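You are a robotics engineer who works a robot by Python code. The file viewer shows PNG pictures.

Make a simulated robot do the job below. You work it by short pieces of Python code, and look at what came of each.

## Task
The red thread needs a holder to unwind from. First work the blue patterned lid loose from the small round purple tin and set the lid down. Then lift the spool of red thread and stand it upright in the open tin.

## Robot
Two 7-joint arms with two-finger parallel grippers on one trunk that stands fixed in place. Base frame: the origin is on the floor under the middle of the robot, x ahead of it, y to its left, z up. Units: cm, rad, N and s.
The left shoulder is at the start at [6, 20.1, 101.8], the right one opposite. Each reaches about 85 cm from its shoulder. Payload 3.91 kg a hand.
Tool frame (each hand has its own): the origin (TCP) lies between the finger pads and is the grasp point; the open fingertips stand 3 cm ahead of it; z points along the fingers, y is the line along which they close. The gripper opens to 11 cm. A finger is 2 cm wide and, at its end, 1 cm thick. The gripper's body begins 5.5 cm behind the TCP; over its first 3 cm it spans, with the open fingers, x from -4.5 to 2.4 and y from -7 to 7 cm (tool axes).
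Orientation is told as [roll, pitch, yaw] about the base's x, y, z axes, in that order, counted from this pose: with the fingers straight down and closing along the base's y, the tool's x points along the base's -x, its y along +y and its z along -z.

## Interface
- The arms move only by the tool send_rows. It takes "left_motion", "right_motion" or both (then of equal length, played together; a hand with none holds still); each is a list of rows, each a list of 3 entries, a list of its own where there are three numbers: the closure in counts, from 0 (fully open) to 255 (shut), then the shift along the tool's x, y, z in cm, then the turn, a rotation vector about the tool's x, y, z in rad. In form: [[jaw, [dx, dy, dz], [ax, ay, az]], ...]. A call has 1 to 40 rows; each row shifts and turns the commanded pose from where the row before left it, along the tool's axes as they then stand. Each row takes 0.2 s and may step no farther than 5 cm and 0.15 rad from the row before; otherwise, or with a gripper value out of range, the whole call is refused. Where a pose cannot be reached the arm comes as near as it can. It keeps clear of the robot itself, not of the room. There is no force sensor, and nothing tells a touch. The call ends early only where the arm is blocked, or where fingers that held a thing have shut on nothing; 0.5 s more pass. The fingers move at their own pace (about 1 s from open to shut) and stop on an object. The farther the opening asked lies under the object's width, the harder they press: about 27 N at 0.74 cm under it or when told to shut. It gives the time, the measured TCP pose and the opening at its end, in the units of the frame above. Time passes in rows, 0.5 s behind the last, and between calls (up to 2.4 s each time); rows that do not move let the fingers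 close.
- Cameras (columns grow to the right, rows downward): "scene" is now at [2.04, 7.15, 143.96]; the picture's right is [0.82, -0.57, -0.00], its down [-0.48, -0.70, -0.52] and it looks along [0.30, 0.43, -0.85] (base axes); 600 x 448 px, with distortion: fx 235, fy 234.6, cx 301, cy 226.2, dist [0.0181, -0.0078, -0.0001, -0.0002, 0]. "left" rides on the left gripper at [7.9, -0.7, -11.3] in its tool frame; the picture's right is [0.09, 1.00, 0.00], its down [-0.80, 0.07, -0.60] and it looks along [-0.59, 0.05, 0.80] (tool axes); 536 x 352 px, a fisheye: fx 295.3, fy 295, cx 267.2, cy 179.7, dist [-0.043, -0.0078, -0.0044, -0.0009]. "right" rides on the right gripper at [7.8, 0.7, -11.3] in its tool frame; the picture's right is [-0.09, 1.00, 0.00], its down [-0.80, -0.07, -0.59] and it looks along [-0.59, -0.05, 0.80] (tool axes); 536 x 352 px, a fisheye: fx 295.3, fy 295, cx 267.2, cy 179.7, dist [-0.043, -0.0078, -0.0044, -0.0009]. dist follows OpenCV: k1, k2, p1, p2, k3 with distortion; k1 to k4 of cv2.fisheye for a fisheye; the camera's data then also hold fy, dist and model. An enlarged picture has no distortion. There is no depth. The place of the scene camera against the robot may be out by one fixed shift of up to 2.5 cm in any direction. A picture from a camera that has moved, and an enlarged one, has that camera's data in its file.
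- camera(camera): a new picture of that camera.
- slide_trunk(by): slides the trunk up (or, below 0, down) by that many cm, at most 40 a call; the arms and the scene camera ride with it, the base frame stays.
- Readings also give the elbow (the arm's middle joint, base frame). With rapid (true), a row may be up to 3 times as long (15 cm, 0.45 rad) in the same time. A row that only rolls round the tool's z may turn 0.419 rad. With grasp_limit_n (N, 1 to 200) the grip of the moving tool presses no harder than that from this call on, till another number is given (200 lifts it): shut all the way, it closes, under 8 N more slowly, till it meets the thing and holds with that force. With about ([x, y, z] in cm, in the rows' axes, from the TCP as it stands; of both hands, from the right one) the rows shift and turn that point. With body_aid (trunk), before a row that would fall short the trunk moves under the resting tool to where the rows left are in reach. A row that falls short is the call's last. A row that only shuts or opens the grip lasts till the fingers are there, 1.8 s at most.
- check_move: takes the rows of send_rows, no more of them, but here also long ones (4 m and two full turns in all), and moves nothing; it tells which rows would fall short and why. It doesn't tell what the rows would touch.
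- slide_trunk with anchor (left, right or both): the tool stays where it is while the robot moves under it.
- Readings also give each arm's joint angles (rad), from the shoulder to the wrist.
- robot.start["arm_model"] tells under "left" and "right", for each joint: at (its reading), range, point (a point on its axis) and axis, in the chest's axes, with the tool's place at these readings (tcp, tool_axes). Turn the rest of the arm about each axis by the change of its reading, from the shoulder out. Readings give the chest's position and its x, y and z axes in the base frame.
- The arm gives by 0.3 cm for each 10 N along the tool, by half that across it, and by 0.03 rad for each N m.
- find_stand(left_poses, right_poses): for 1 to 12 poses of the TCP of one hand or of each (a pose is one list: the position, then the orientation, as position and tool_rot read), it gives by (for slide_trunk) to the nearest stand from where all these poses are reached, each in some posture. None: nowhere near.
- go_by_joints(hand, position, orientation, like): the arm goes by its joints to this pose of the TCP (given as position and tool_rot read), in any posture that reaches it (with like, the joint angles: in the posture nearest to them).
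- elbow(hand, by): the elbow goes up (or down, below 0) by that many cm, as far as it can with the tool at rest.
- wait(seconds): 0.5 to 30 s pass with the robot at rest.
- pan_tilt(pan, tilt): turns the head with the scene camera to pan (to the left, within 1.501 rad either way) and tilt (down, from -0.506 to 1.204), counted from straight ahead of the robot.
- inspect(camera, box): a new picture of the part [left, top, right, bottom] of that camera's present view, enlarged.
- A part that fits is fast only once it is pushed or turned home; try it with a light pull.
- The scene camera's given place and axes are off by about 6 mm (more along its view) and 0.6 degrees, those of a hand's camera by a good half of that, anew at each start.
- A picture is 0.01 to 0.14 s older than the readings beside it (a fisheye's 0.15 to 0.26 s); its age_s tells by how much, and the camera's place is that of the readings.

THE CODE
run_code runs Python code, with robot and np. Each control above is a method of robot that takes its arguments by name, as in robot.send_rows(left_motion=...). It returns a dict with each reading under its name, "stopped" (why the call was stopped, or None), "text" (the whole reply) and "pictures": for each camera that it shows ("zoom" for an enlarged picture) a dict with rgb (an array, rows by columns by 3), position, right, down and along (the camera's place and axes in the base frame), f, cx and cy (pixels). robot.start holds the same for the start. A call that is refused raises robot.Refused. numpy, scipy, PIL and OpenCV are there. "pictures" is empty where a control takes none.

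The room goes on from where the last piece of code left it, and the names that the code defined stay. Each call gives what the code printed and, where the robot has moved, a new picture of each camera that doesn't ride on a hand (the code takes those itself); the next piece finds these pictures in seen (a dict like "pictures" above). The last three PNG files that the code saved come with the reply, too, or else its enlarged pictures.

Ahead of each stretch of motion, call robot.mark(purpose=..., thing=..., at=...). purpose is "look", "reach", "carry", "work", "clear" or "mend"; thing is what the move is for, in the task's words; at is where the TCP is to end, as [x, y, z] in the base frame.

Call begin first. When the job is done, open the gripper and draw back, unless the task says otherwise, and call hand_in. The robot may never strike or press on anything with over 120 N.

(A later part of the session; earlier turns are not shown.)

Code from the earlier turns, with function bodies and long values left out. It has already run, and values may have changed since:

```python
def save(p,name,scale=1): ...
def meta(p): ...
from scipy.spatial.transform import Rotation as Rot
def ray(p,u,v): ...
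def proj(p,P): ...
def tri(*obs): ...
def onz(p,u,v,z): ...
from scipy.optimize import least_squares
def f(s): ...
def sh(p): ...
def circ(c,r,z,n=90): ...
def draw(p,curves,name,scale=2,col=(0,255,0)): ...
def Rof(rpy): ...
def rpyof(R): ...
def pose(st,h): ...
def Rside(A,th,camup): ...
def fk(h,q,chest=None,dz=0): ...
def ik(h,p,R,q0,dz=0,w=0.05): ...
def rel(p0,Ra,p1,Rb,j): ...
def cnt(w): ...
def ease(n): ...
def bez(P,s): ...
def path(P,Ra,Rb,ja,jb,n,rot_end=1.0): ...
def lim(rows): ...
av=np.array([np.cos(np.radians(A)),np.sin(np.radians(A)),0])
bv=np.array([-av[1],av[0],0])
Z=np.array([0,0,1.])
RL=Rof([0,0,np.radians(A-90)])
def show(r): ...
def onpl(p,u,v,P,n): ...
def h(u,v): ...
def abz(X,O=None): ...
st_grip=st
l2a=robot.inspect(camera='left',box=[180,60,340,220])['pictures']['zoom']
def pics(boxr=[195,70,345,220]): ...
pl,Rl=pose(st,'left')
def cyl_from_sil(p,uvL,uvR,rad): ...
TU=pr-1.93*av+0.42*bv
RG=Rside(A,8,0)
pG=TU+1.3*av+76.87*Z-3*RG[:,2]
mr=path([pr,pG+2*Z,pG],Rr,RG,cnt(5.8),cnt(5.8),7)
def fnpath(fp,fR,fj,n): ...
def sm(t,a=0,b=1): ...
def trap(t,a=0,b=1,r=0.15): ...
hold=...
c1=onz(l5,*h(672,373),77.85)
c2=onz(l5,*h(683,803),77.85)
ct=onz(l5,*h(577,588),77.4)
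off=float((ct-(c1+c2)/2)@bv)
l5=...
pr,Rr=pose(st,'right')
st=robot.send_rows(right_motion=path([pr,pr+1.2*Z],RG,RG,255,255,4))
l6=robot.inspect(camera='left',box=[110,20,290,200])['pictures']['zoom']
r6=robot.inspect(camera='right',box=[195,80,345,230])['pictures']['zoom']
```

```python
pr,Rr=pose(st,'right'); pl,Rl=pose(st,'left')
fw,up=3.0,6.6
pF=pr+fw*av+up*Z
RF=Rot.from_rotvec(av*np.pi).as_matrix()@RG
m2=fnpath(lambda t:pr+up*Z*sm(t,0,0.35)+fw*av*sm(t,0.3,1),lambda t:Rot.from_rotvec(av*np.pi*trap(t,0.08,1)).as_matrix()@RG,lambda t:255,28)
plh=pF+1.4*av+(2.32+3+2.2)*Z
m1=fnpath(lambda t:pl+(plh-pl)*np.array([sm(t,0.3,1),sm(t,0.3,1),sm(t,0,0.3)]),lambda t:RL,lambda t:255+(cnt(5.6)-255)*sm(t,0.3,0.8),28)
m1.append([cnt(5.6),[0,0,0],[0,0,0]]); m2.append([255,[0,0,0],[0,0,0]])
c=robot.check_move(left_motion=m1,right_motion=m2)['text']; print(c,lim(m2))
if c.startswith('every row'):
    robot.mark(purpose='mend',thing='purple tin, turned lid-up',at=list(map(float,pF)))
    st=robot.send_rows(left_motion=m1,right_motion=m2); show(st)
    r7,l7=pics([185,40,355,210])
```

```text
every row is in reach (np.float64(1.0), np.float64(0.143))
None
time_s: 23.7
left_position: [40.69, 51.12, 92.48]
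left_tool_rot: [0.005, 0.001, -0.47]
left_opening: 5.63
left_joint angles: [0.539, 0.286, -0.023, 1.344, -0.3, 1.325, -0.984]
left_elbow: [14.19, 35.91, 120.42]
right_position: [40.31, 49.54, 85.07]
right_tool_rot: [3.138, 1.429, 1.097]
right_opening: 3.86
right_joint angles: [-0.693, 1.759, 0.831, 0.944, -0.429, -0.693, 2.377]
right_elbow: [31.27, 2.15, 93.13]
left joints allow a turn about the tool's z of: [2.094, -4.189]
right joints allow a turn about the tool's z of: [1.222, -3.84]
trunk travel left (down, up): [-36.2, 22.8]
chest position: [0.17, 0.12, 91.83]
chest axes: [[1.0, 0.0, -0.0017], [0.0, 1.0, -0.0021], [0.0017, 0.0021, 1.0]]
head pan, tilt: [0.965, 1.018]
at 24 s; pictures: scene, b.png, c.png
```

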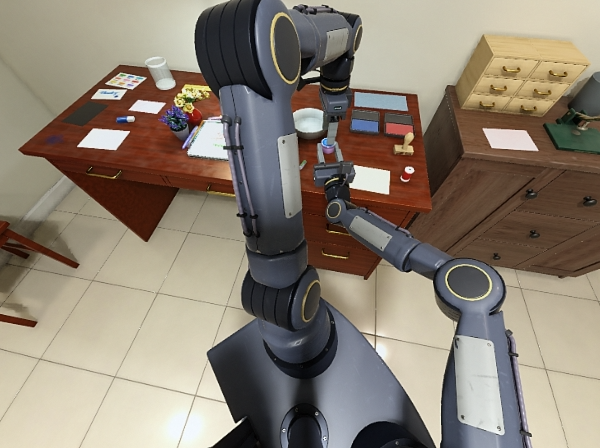

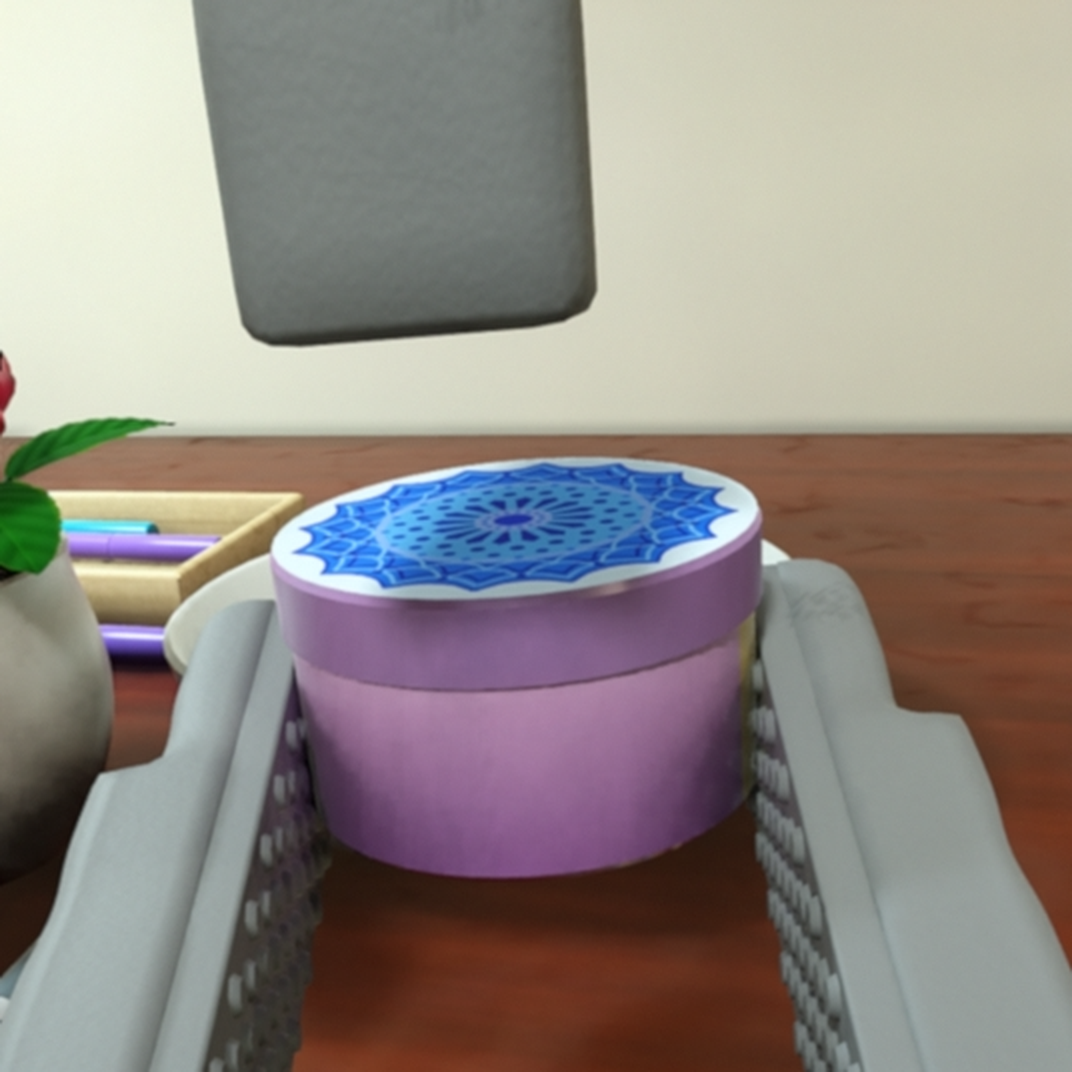

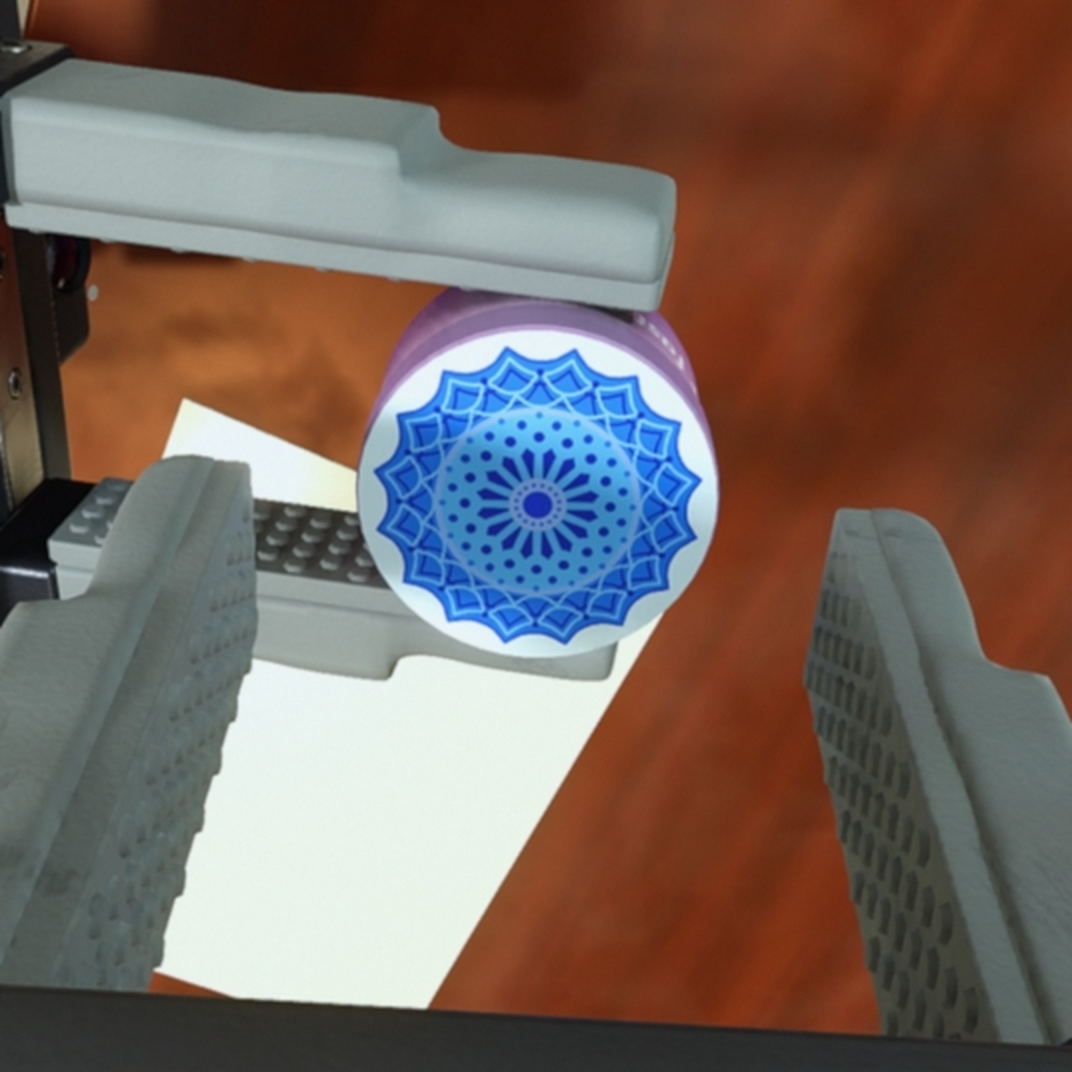

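```python
pl,Rl=pose(st,'left'); pr,Rr=pose(st,'right')
def lidpose(p,tips,cen,guess,rt=1.895):
    uv=np.array([h(*t) for t in tips+[cen]])
    ang=-np.arange(16)*2*np.pi/16
    M=np.r_[np.stack([rt*np.cos(ang),rt*np.sin(ang),0*ang],1),[[0,0,0]]]
    def f(x):
        R=Rot.from_rotvec([x[3],x[4],0]).as_matrix()@Rot.from_rotvec([0,0,x[5]]).as_matrix()
        return (proj(p,M@R.T+x[:3])-uv).ravel()
    s=least_squares(f,np.r_[guess,0,0,np.radians(153)]); x=s.x
    n=Rot.from_rotvec([x[3],x[4],0]).as_matrix()[:,2]
    return x[:3],n,np.sqrt(np.mean(s.fun**2))
t7=[(506,346),(575,348),(637,376),(681,423),(701,480),(696,537),(668,589),(622,626),(565,645),(504,642),(447,619),(402,580),(376,530),(373,473),(396,418),(442,372)]
t2=[(535,411),(625,428),(700,476),(747,543),(757,620),(736,692),(686,749),(616,785),(539,796),(460,784),(389,746),(338,688),(314,615),(323,539),(370,472),(445,426)]
c7,n7,e=lidpose(l7,t7,(537,505),pl-5*Z); print('now',(Rl.T@(c7-pl)).round(2),(Rl.T@n7).round(3),e,c7)
pg,Rg=pose(st_grip,'left')
c2,n2,e=lidpose(l2a,t2,(536,618),pg-2*Z); print('first grip',(Rg.T@(c2-pg)).round(2),(Rg.T@n2).round(3),e,c2)
# lid top circle in the right camera
pts=[(271,555),(300,517),(380,482),(470,464),(580,457),(680,467),(740,484),(760,510),(730,543),(660,572),(560,592),(450,599),(350,592),(295,577)]
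def circfit(p,pts,guess,rad):
    def f(x):
        n=Rot.from_rotvec([x[3],x[4],0]).as_matrix()[:,2]
        R=Rot.from_rotvec([x[3],x[4],0]).as_matrix()
        C=proj(p,circ([0,0],rad,0,3000)@R.T+x[:3])
        return [np.min(np.linalg.norm(C-np.array(h(*q)),axis=1)) for q in pts]
    s=least_squares(f,np.r_[guess,0,0],diff_step=None,x_scale=[1,1,1,.3,.3]); x=s.x
    return x[:3],Rot.from_rotvec([x[3],x[4],0]).as_matrix()[:,2],np.sqrt(np.mean(s.fun**2))
def circfit(p,pts,guess,rad):
    def f(x):
        n=Rot.from_rotvec([x[3],x[4],0]).as_matrix()[:,2]
        return [np.linalg.norm(onpl(p,*h(*q),x[:3],n)-x[:3])-rad for q in pts]
    s=least_squares(f,np.r_[guess,0,0]); x=s.x
    return x[:3],Rot.from_rotvec([x[3],x[4],0]).as_matrix()[:,2],np.sqrt(np.mean(s.fun**2))
cr,nr,e=circfit(r7,pts,c7,2.05); print('right cam',abz(cr,pl),(nr@av).round(3),(nr@bv).round(3),e)
print('left tip in right cam',abz(onpl(r7,*h(242,328),pl-3.75*av,av),pl),abz(onpl(r7,*h(597,295),pl-3.75*av,av),pl),abz(onpl(r7,*h(420,337),pl-3.0*av,av),pl))
```

```text
now [-0.19 -0.49  4.96] [-0.013  0.019 -1.   ] 0.48410464669155895 [40.64155217 50.6185679  87.51647647]
first grip [ 0.2  -0.43  1.95] [-0.    -0.003 -1.   ] 0.381336362223716 [43.53300365 54.93877856 77.69485153]
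right cam [-0.23 -0.64 87.4 ] -0.004 -0.006 0.022876497588327976
left tip in right cam [-3.75  0.74 89.67] [-3.75 -1.39 89.68] [-3.   -0.26 89.41]
at 24 s; pictures: none, as the robot has not moved
```

```python
d=np.array([-0.36,-0.06,3.03]); tgt=pl+Rl@d
robot.mark(purpose='reach',thing='blue patterned lid',at=list(map(float,tgt)))
ml=path([pl,tgt+2*Z,tgt],Rl,Rl,cnt(5.6),cnt(5.1),5)+[[cnt(5.1),[0,0,0],[0,0,0]]]
st=robot.send_rows(left_motion=ml,right_motion=[[255,[0,0,0],[0,0,0]]]*6,grasp_limit_n=12); show(st)
r8,l8=pics([185,40,355,210])
```

```text
None
time_s: 25.1
left_position: [41.08, 50.99, 89.41]
left_tool_rot: [0.004, 0.002, -0.47]
left_opening: 5.11
left_joint angles: [0.548, 0.318, -0.03, 1.396, -0.302, 1.244, -0.974]
left_elbow: [15.29, 36.39, 120.32]
right_position: [40.34, 49.56, 85.06]
right_tool_rot: [3.138, 1.431, 1.097]
right_opening: 3.85
right_joint angles: [-0.693, 1.759, 0.831, 0.944, -0.429, -0.691, 2.377]
right_elbow: [31.27, 2.15, 93.13]
left joints allow a turn about the tool's z of: [2.094, -4.189]
right joints allow a turn about the tool's z of: [1.222, -3.84]
trunk travel left (down, up): [-36.2, 22.8]
chest position: [0.17, 0.12, 91.83]
chest axes: [[1.0, 0.0, -0.0017], [0.0, 1.0, -0.0021], [0.0017, 0.0021, 1.0]]
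head pan, tilt: [0.965, 1.018]
at 25 s; pictures: scene, b.png, c.png
```

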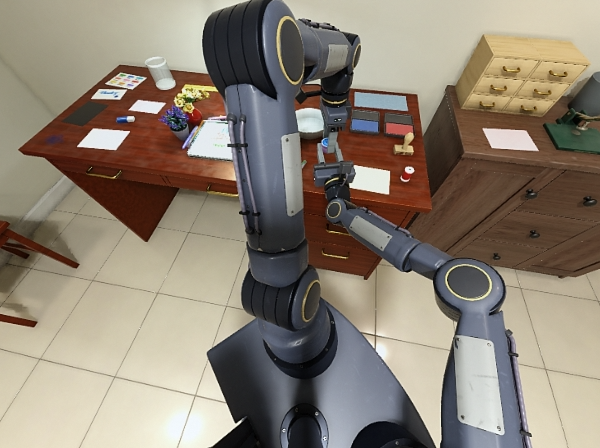

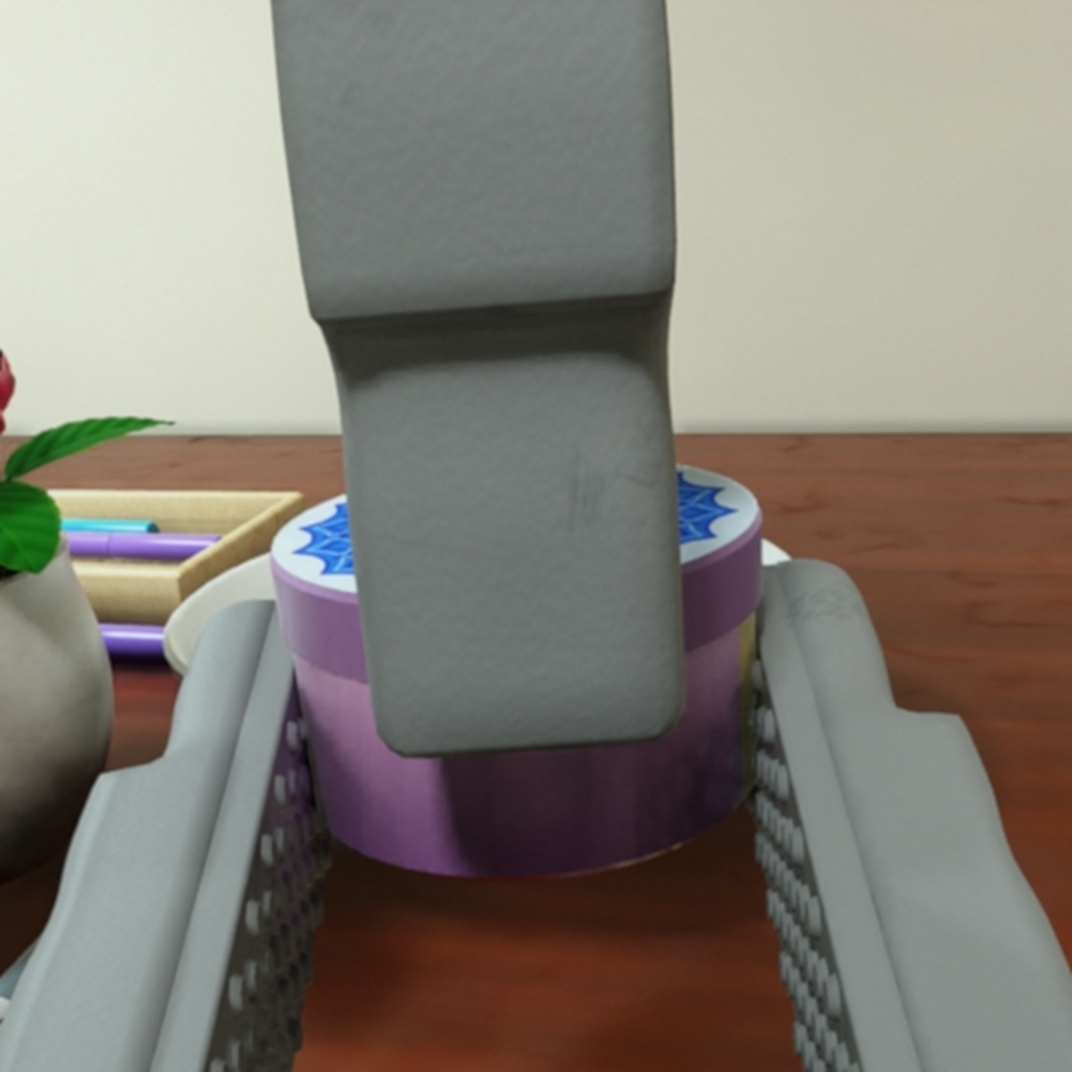

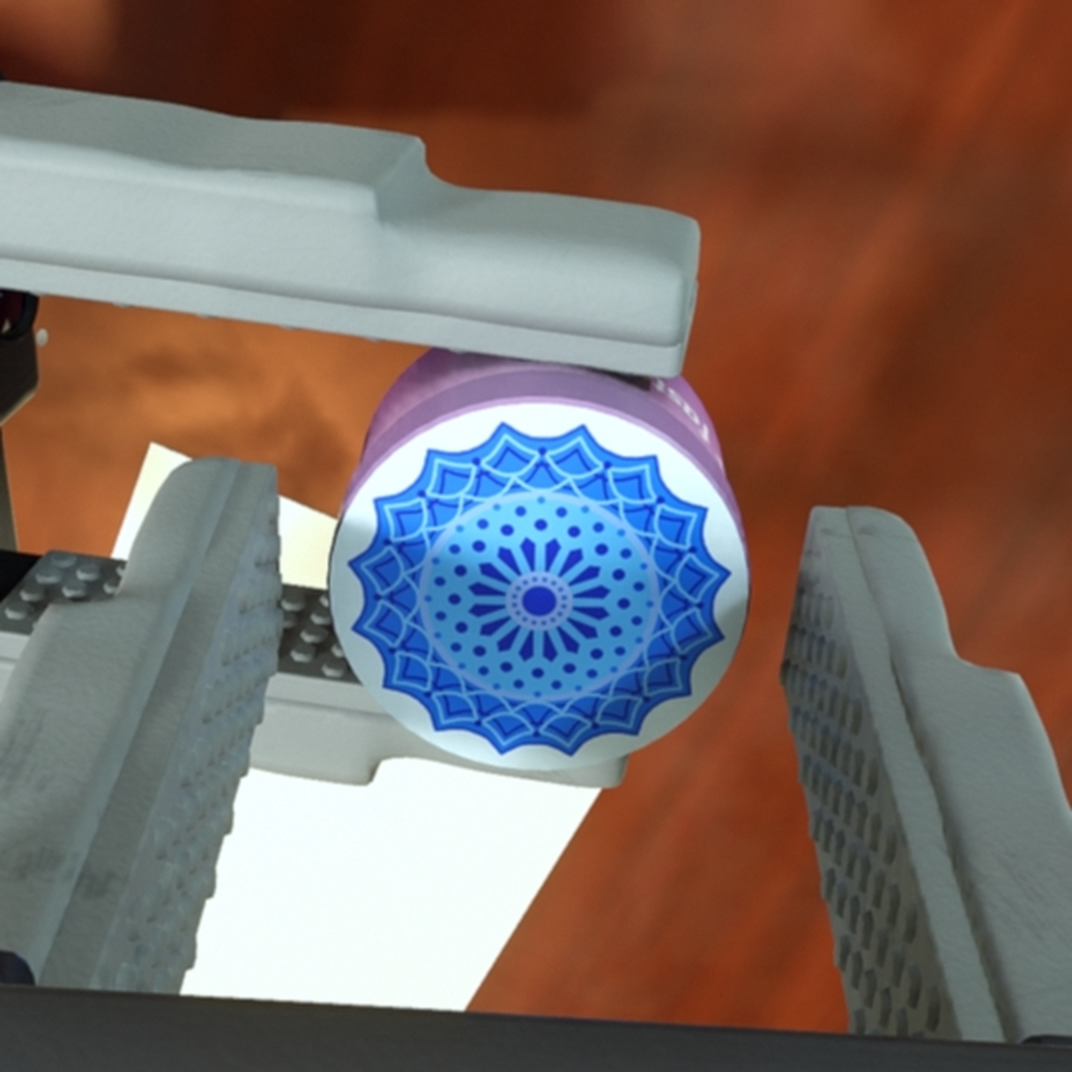

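```python
pl,Rl=pose(st,'left')
st=robot.send_rows(left_motion=[[255,[0,0,0],[0,0,0]]],grasp_limit_n=7); print(st['left_opening'],st['time_s'],st['left_position'])
r9,l9=pics([185,40,355,210]); save(r9,'a.png',2)
if 3.9<st['left_opening']<4.45:
    robot.mark(purpose='work',thing='blue patterned lid',at=list(map(float,pl+1.0*Z)))
    st=robot.send_rows(left_motion=[[255,[0,0,-0.2],[0,0,0]]]*5); show(st)
    r10,l10=pics([185,40,355,210])
```

```text
4.13 26.3 [41.08, 51.03, 89.44]
None
time_s: 27.6
left_position: [41.08, 50.84, 90.44]
left_tool_rot: [0.007, 0.002, -0.47]
left_opening: 4.13
left_joint angles: [0.539, 0.305, -0.028, 1.382, -0.304, 1.267, -0.97]
left_elbow: [14.51, 36.1, 120.04]
right_position: [40.34, 49.56, 85.05]
right_tool_rot: [3.138, 1.43, 1.099]
right_opening: 3.85
right_joint angles: [-0.695, 1.759, 0.831, 0.942, -0.429, -0.691, 2.377]
right_elbow: [31.27, 2.15, 93.13]
left joints allow a turn about the tool's z of: [2.094, -4.189]
trunk travel left (down, up): [-36.2, 22.8]
chest position: [0.17, 0.11, 91.83]
chest axes: [[1.0, 0.0, -0.0017], [0.0, 1.0, -0.0021], [0.0017, 0.0021, 1.0]]
head pan, tilt: [0.965, 1.018]
at 28 s; pictures: scene, a.png, b.png, c.png
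```

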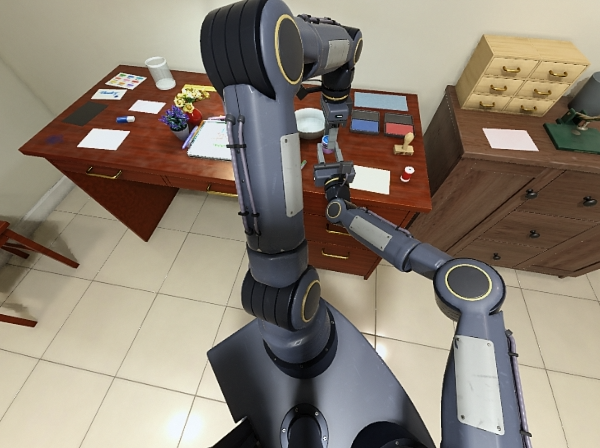

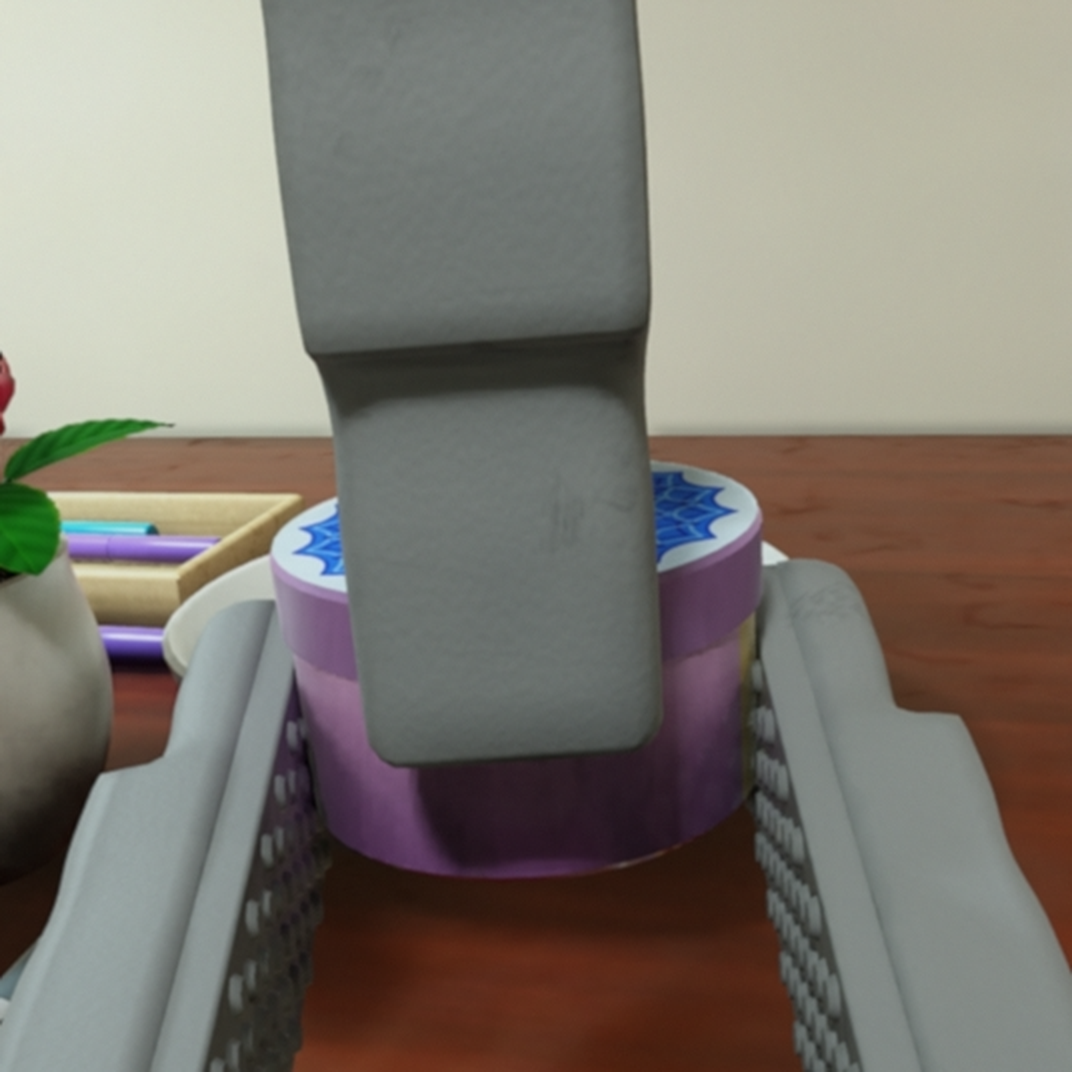

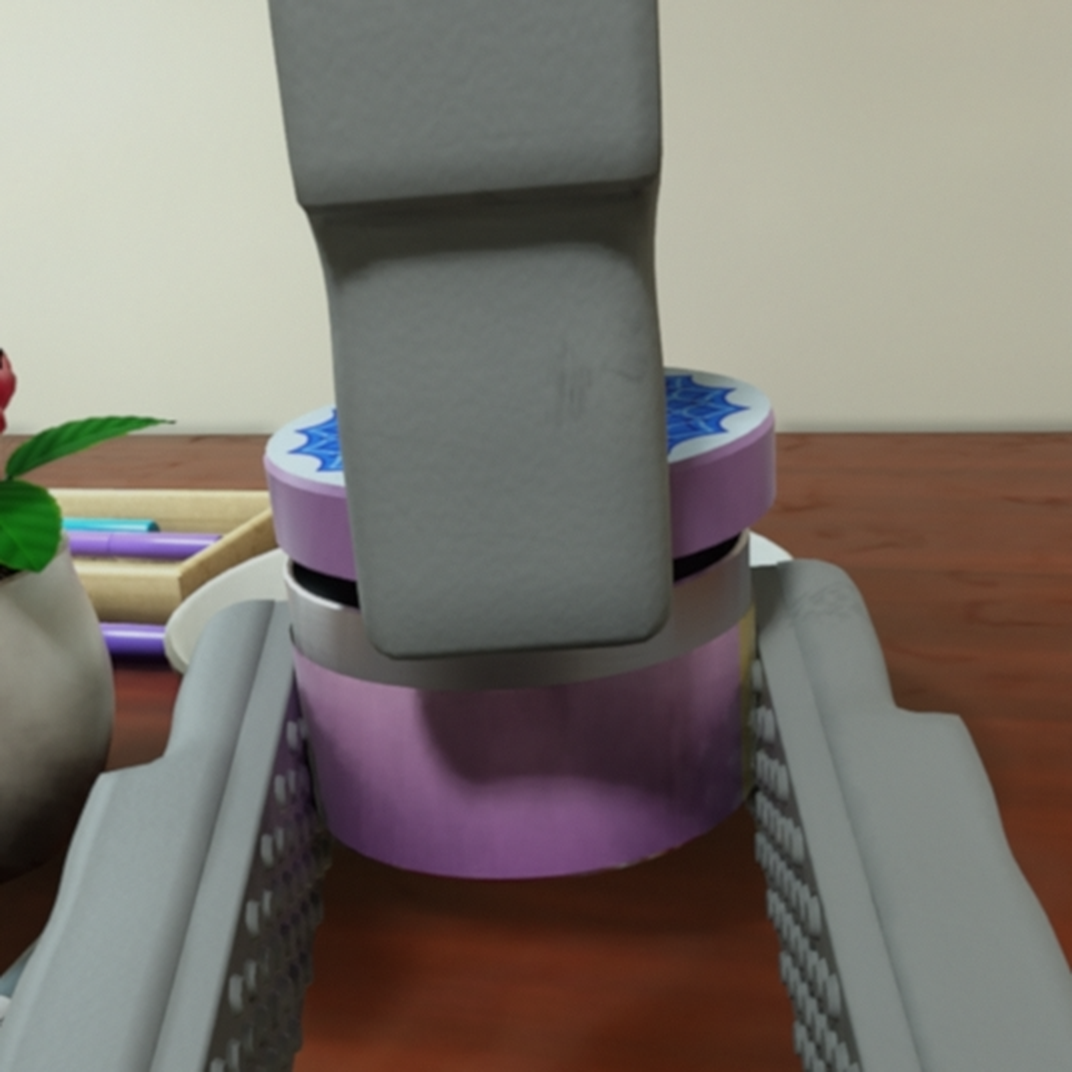

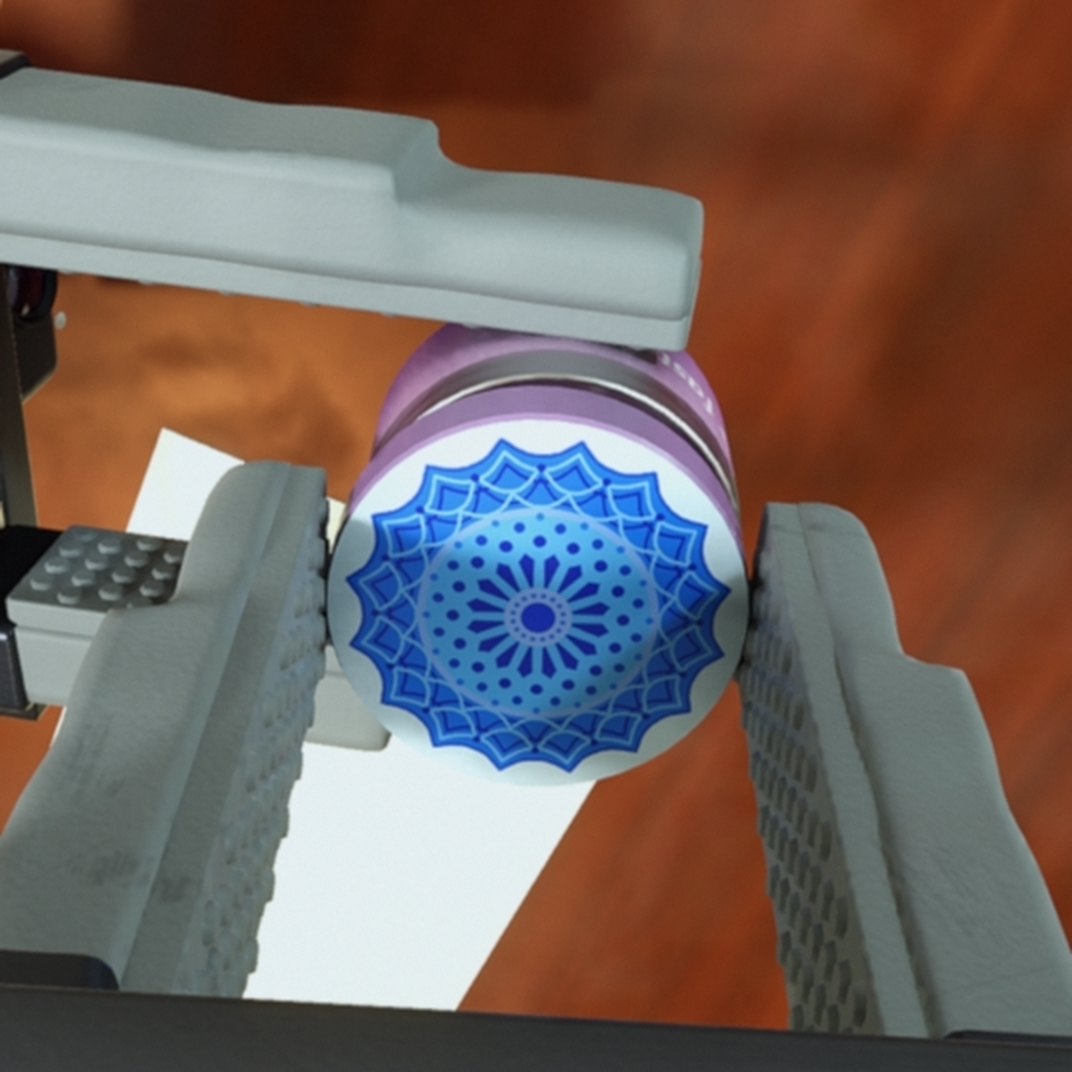

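```python
pl,Rl=pose(st,'left'); P_TINH=np.array([41.08,51.03,89.44])
t10=[(501,437),(583,440),(657,472),(709,527),(730,593),(723,657),(690,714),(637,753),(571,772),(501,771),(436,747),(383,704),(350,646),(346,580),(372,516),(426,465)]
c10,n10,e=lidpose(l10,t10,(537,617),pl-2*Z); print('lid in tool',(Rl.T@(c10-pl)).round(2),(Rl.T@n10).round(3),e)
tgt=np.array([54.5,52.0,78.2])
ml=path([pl,pl+2.5*Z,pl+2.5*Z+3*av-3*bv,tgt+13*Z,tgt+5*Z,tgt],Rl,RL,255,255,15)+[[255,[0,0,0],[0,0,0]]]
for s_ in ease(15): print(abz(bez([pl,pl+2.5*Z,pl+2.5*Z+3*av-3*bv,tgt+13*Z,tgt+5*Z,tgt],s_),pl),end=' ')
c=robot.check_move(left_motion=ml)['text']; print(c,lim(ml))
```

```text
lid in tool [-0.01 -0.54  1.88] [ 0.008 -0.005 -1.   ] 0.5248423587252752
[ 0.  -0.  90.6] [ 7.000e-02 -7.000e-02  9.099e+01] [ 0.3  -0.34 91.48] [ 0.81 -0.98 91.88] [ 1.63 -2.12 92.04] [ 2.71 -3.74 91.77] [ 3.91 -5.66 90.96] [ 5.05 -7.61 89.56] [ 5.98 -9.26 87.63] [  6.6  -10.42  85.37] [  6.95 -11.07  83.07] [  7.09 -11.35  81.03] [  7.12 -11.42  79.48] [  7.13 -11.43  78.52] [  7.13 -11.43  78.2 ] every row is in reach (np.float64(2.7), np.float64(0.001))
at 28 s; pictures: scene
```

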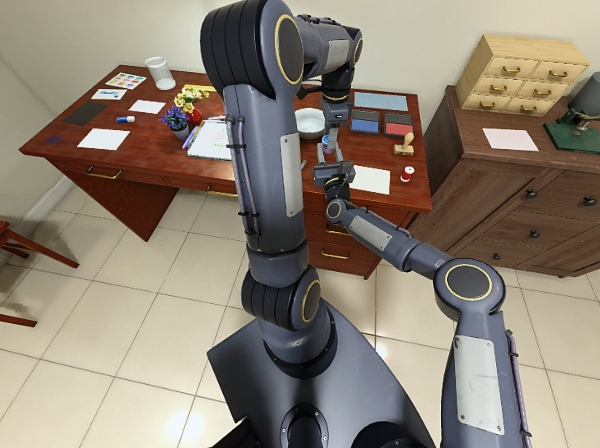

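```python
robot.mark(purpose='carry',thing='blue patterned lid',at=list(map(float,tgt)))
st=robot.send_rows(left_motion=ml,grasp_limit_n=4); show(st)
r11,l11=pics([185,40,355,210])
s11=robot.inspect(camera='scene',box=[325,130,385,175])['pictures']['zoom']; save(s11,'a.png',2)
```

```text
None
time_s: 31.0
left_position: [54.42, 52.0, 78.0]
left_tool_rot: [-0.004, -0.003, -0.47]
left_opening: 4.17
left_joint angles: [0.506, 0.822, -0.021, 0.925, -0.3, 1.23, -0.911]
left_elbow: [27.41, 38.93, 109.27]
right_position: [40.34, 49.56, 85.06]
right_tool_rot: [3.137, 1.43, 1.097]
right_opening: 3.85
right_joint angles: [-0.695, 1.759, 0.831, 0.944, -0.428, -0.691, 2.375]
right_elbow: [31.45, 1.74, 93.48]
left joints allow a turn about the tool's z of: [2.269, -4.363]
trunk travel left (down, up): [-36.2, 22.8]
chest position: [0.22, 0.2, 91.85]
chest axes: [[1.0, 0.0, -0.0022], [0.0, 1.0, -0.0022], [0.0022, 0.0022, 1.0]]
head pan, tilt: [0.965, 1.018]
at 31 s; pictures: scene, b.png, c.png, a.png
```

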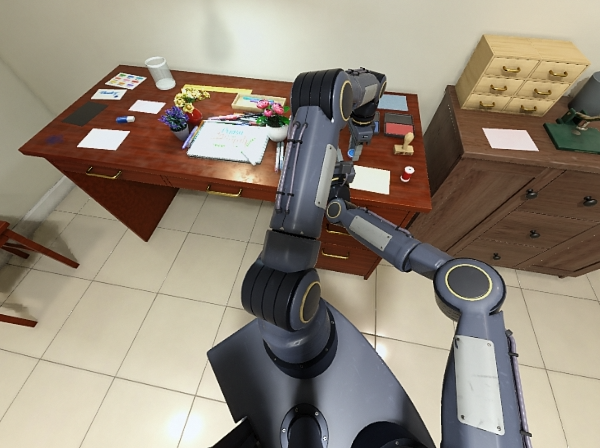

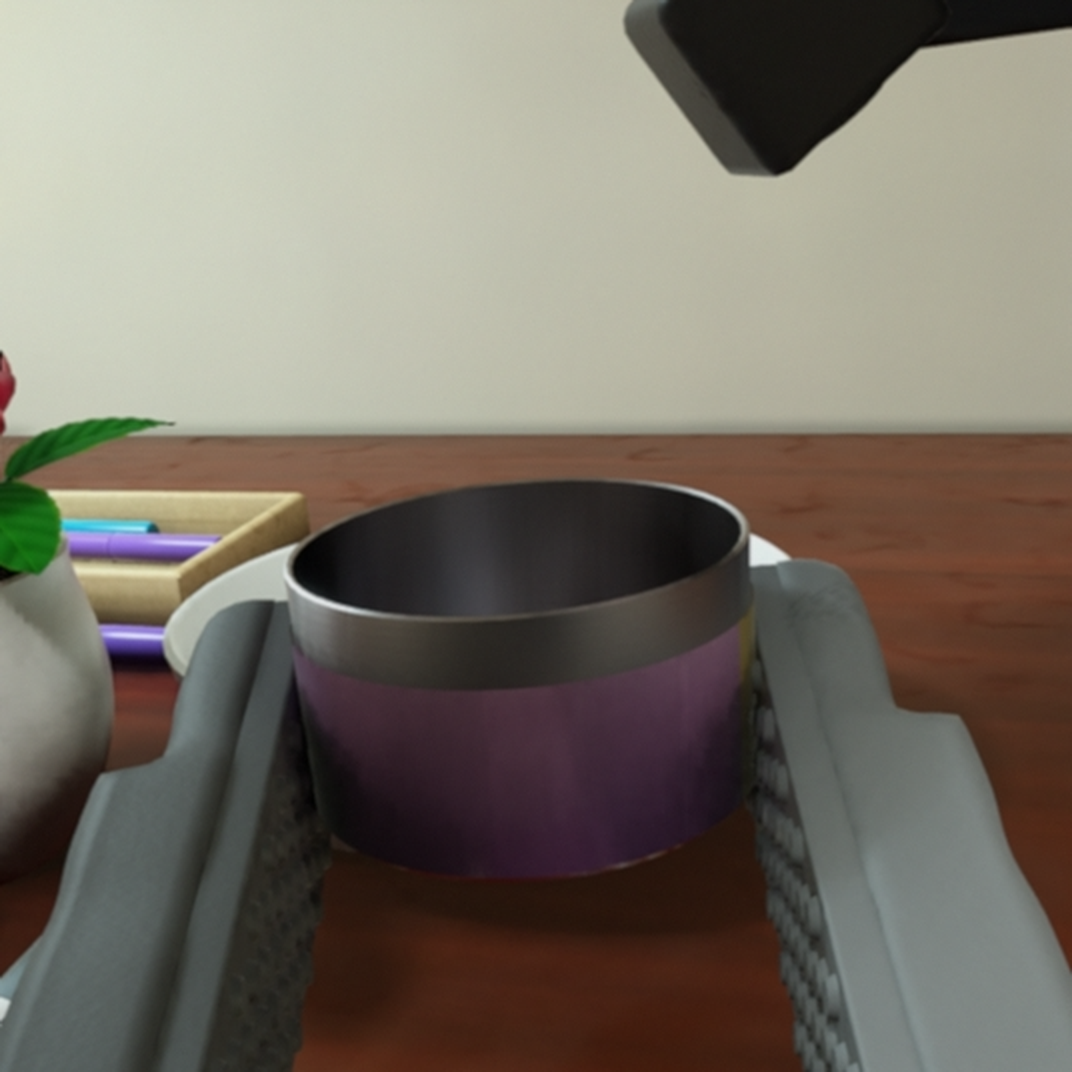

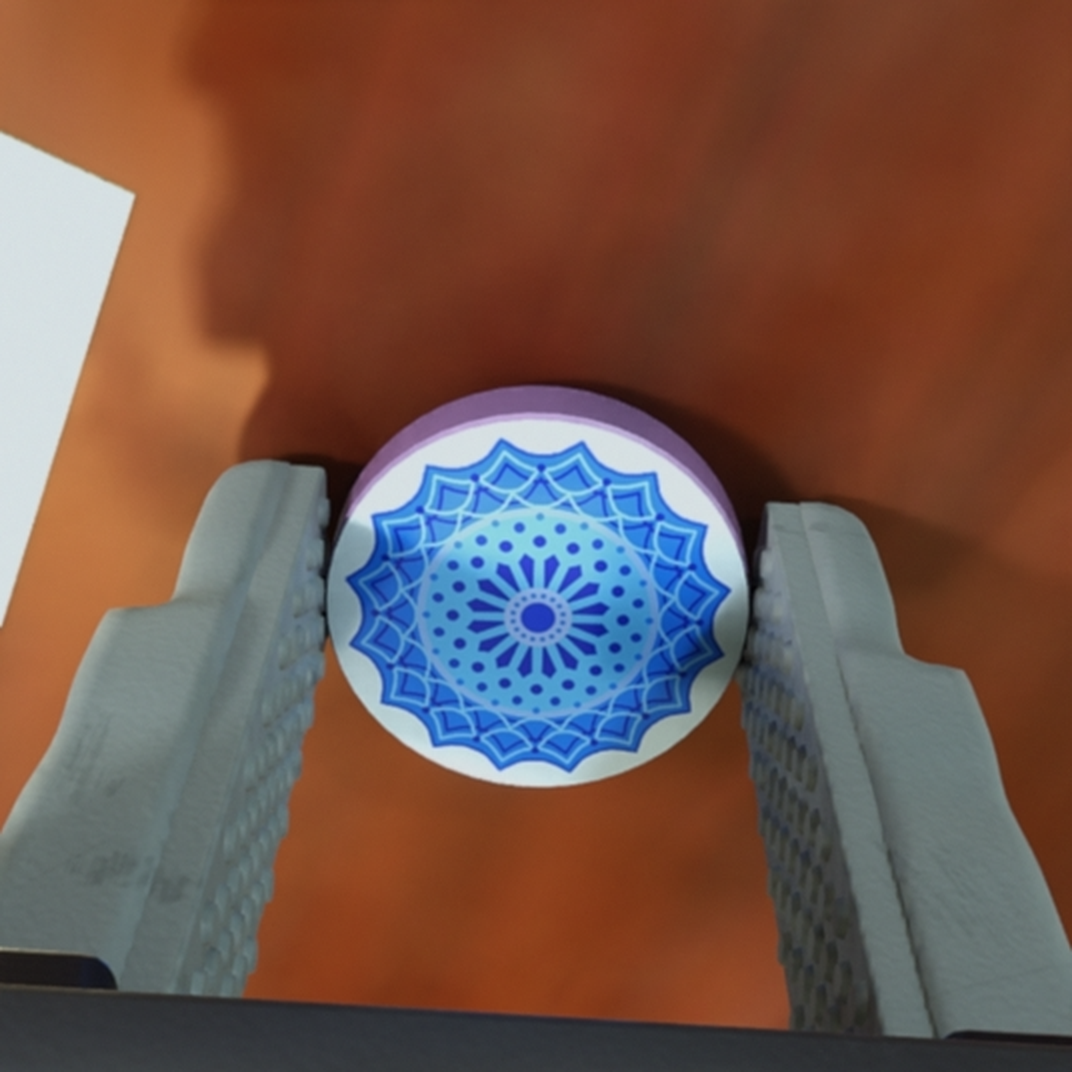

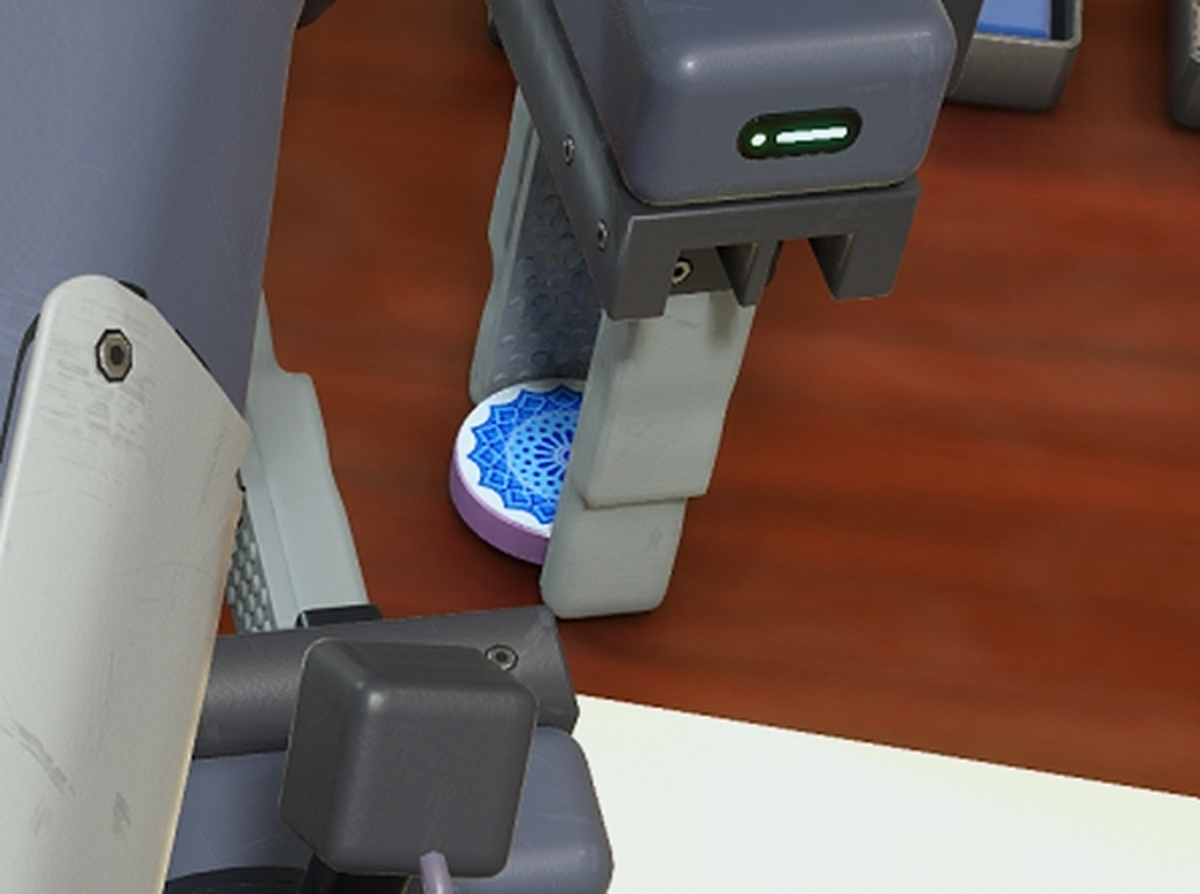

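```python
pl,Rl=pose(st,'left'); P_LID=pl.copy()
robot.mark(purpose='clear',thing='blue patterned lid',at=list(map(float,pl)))
st=robot.send_rows(left_motion=[[cnt(5.8),[0,0,0],[0,0,0]]]); print(st['left_opening'],st['left_position'])
l12=robot.inspect(camera='left',box=[170,50,350,230])['pictures']['zoom']; save(l12,'a.png',2)
pl,Rl=pose(st,'left')
tgt=P_TINH-0.1*bv-0.98*Z
def arch(p0,p1,ztop,a=0.25,b=0.72,tu=0.5,td=0.6):
    def f(t):
        s=sm(t,a,b); p=p0+(p1-p0)*s
        p[2]=p0[2]+(ztop-p0[2])*sm(t,0,tu)+(p1[2]-ztop)*sm(t,td,1); return p
    return f
f=arch(pl,tgt,92.5,a=0.15,b=0.72,tu=0.5,td=0.6)
ml=fnpath(f,lambda t:RL,lambda t:cnt(5.8),17)+[[cnt(5.8),[0,0,0],[0,0,0]]]
print([abz(f(k/17),tgt).tolist() for k in range(18)])
c=robot.check_move(left_motion=ml)['text']; print(c,lim(ml))
if c.startswith('every row') and st['left_opening']>5.5:
    robot.mark(purpose='reach',thing='open purple tin',at=list(map(float,tgt)))
    st=robot.send_rows(left_motion=ml); show(st)
    r13,l13=pics([185,40,355,210])
```

```text
5.79 [54.57, 51.93, 78.28]
[[6.93, -11.51, 78.28], [6.93, -11.51, 78.82], [6.93, -11.51, 80.27], [6.88, -11.44, 82.34], [6.51, -10.81, 84.76], [5.82, -9.68, 87.25], [4.92, -8.17, 89.53], [3.89, -6.46, 91.33], [2.82, -4.68, 92.36], [1.81, -3.0, 92.5], [0.94, -1.56, 92.5], [0.31, -0.52, 92.35], [0.01, -0.02, 91.8], [0.0, 0.0, 91.01], [0.0, 0.0, 90.13], [0.0, 0.0, 89.3], [0.0, 0.0, 88.7], [0.0, 0.0, 88.46]]
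every row is in reach (np.float64(2.88), np.float64(0.0))
None
time_s: 35.7
left_position: [41.12, 51.3, 88.53]
left_tool_rot: [-0.005, -0.003, -0.47]
left_opening: 5.79
left_joint angles: [0.55, 0.335, -0.049, 1.395, -0.286, 1.225, -0.991]
left_elbow: [15.45, 36.33, 119.96]
right_position: [40.35, 49.56, 85.06]
right_tool_rot: [3.138, 1.433, 1.099]
right_opening: 3.85
right_joint angles: [-0.693, 1.759, 0.831, 0.944, -0.429, -0.691, 2.377]
right_elbow: [31.84, 1.94, 93.06]
left joints allow a turn about the tool's z of: [2.094, -4.887]
trunk travel left (down, up): [-36.2, 22.8]
chest position: [0.18, 0.2, 91.85]
chest axes: [[1.0, 0.0, -0.0018], [0.0, 1.0, -0.0021], [0.0018, 0.0021, 1.0]]
head pan, tilt: [0.965, 1.018]
at 36 s; pictures: scene, a.png, b.png, c.png
```

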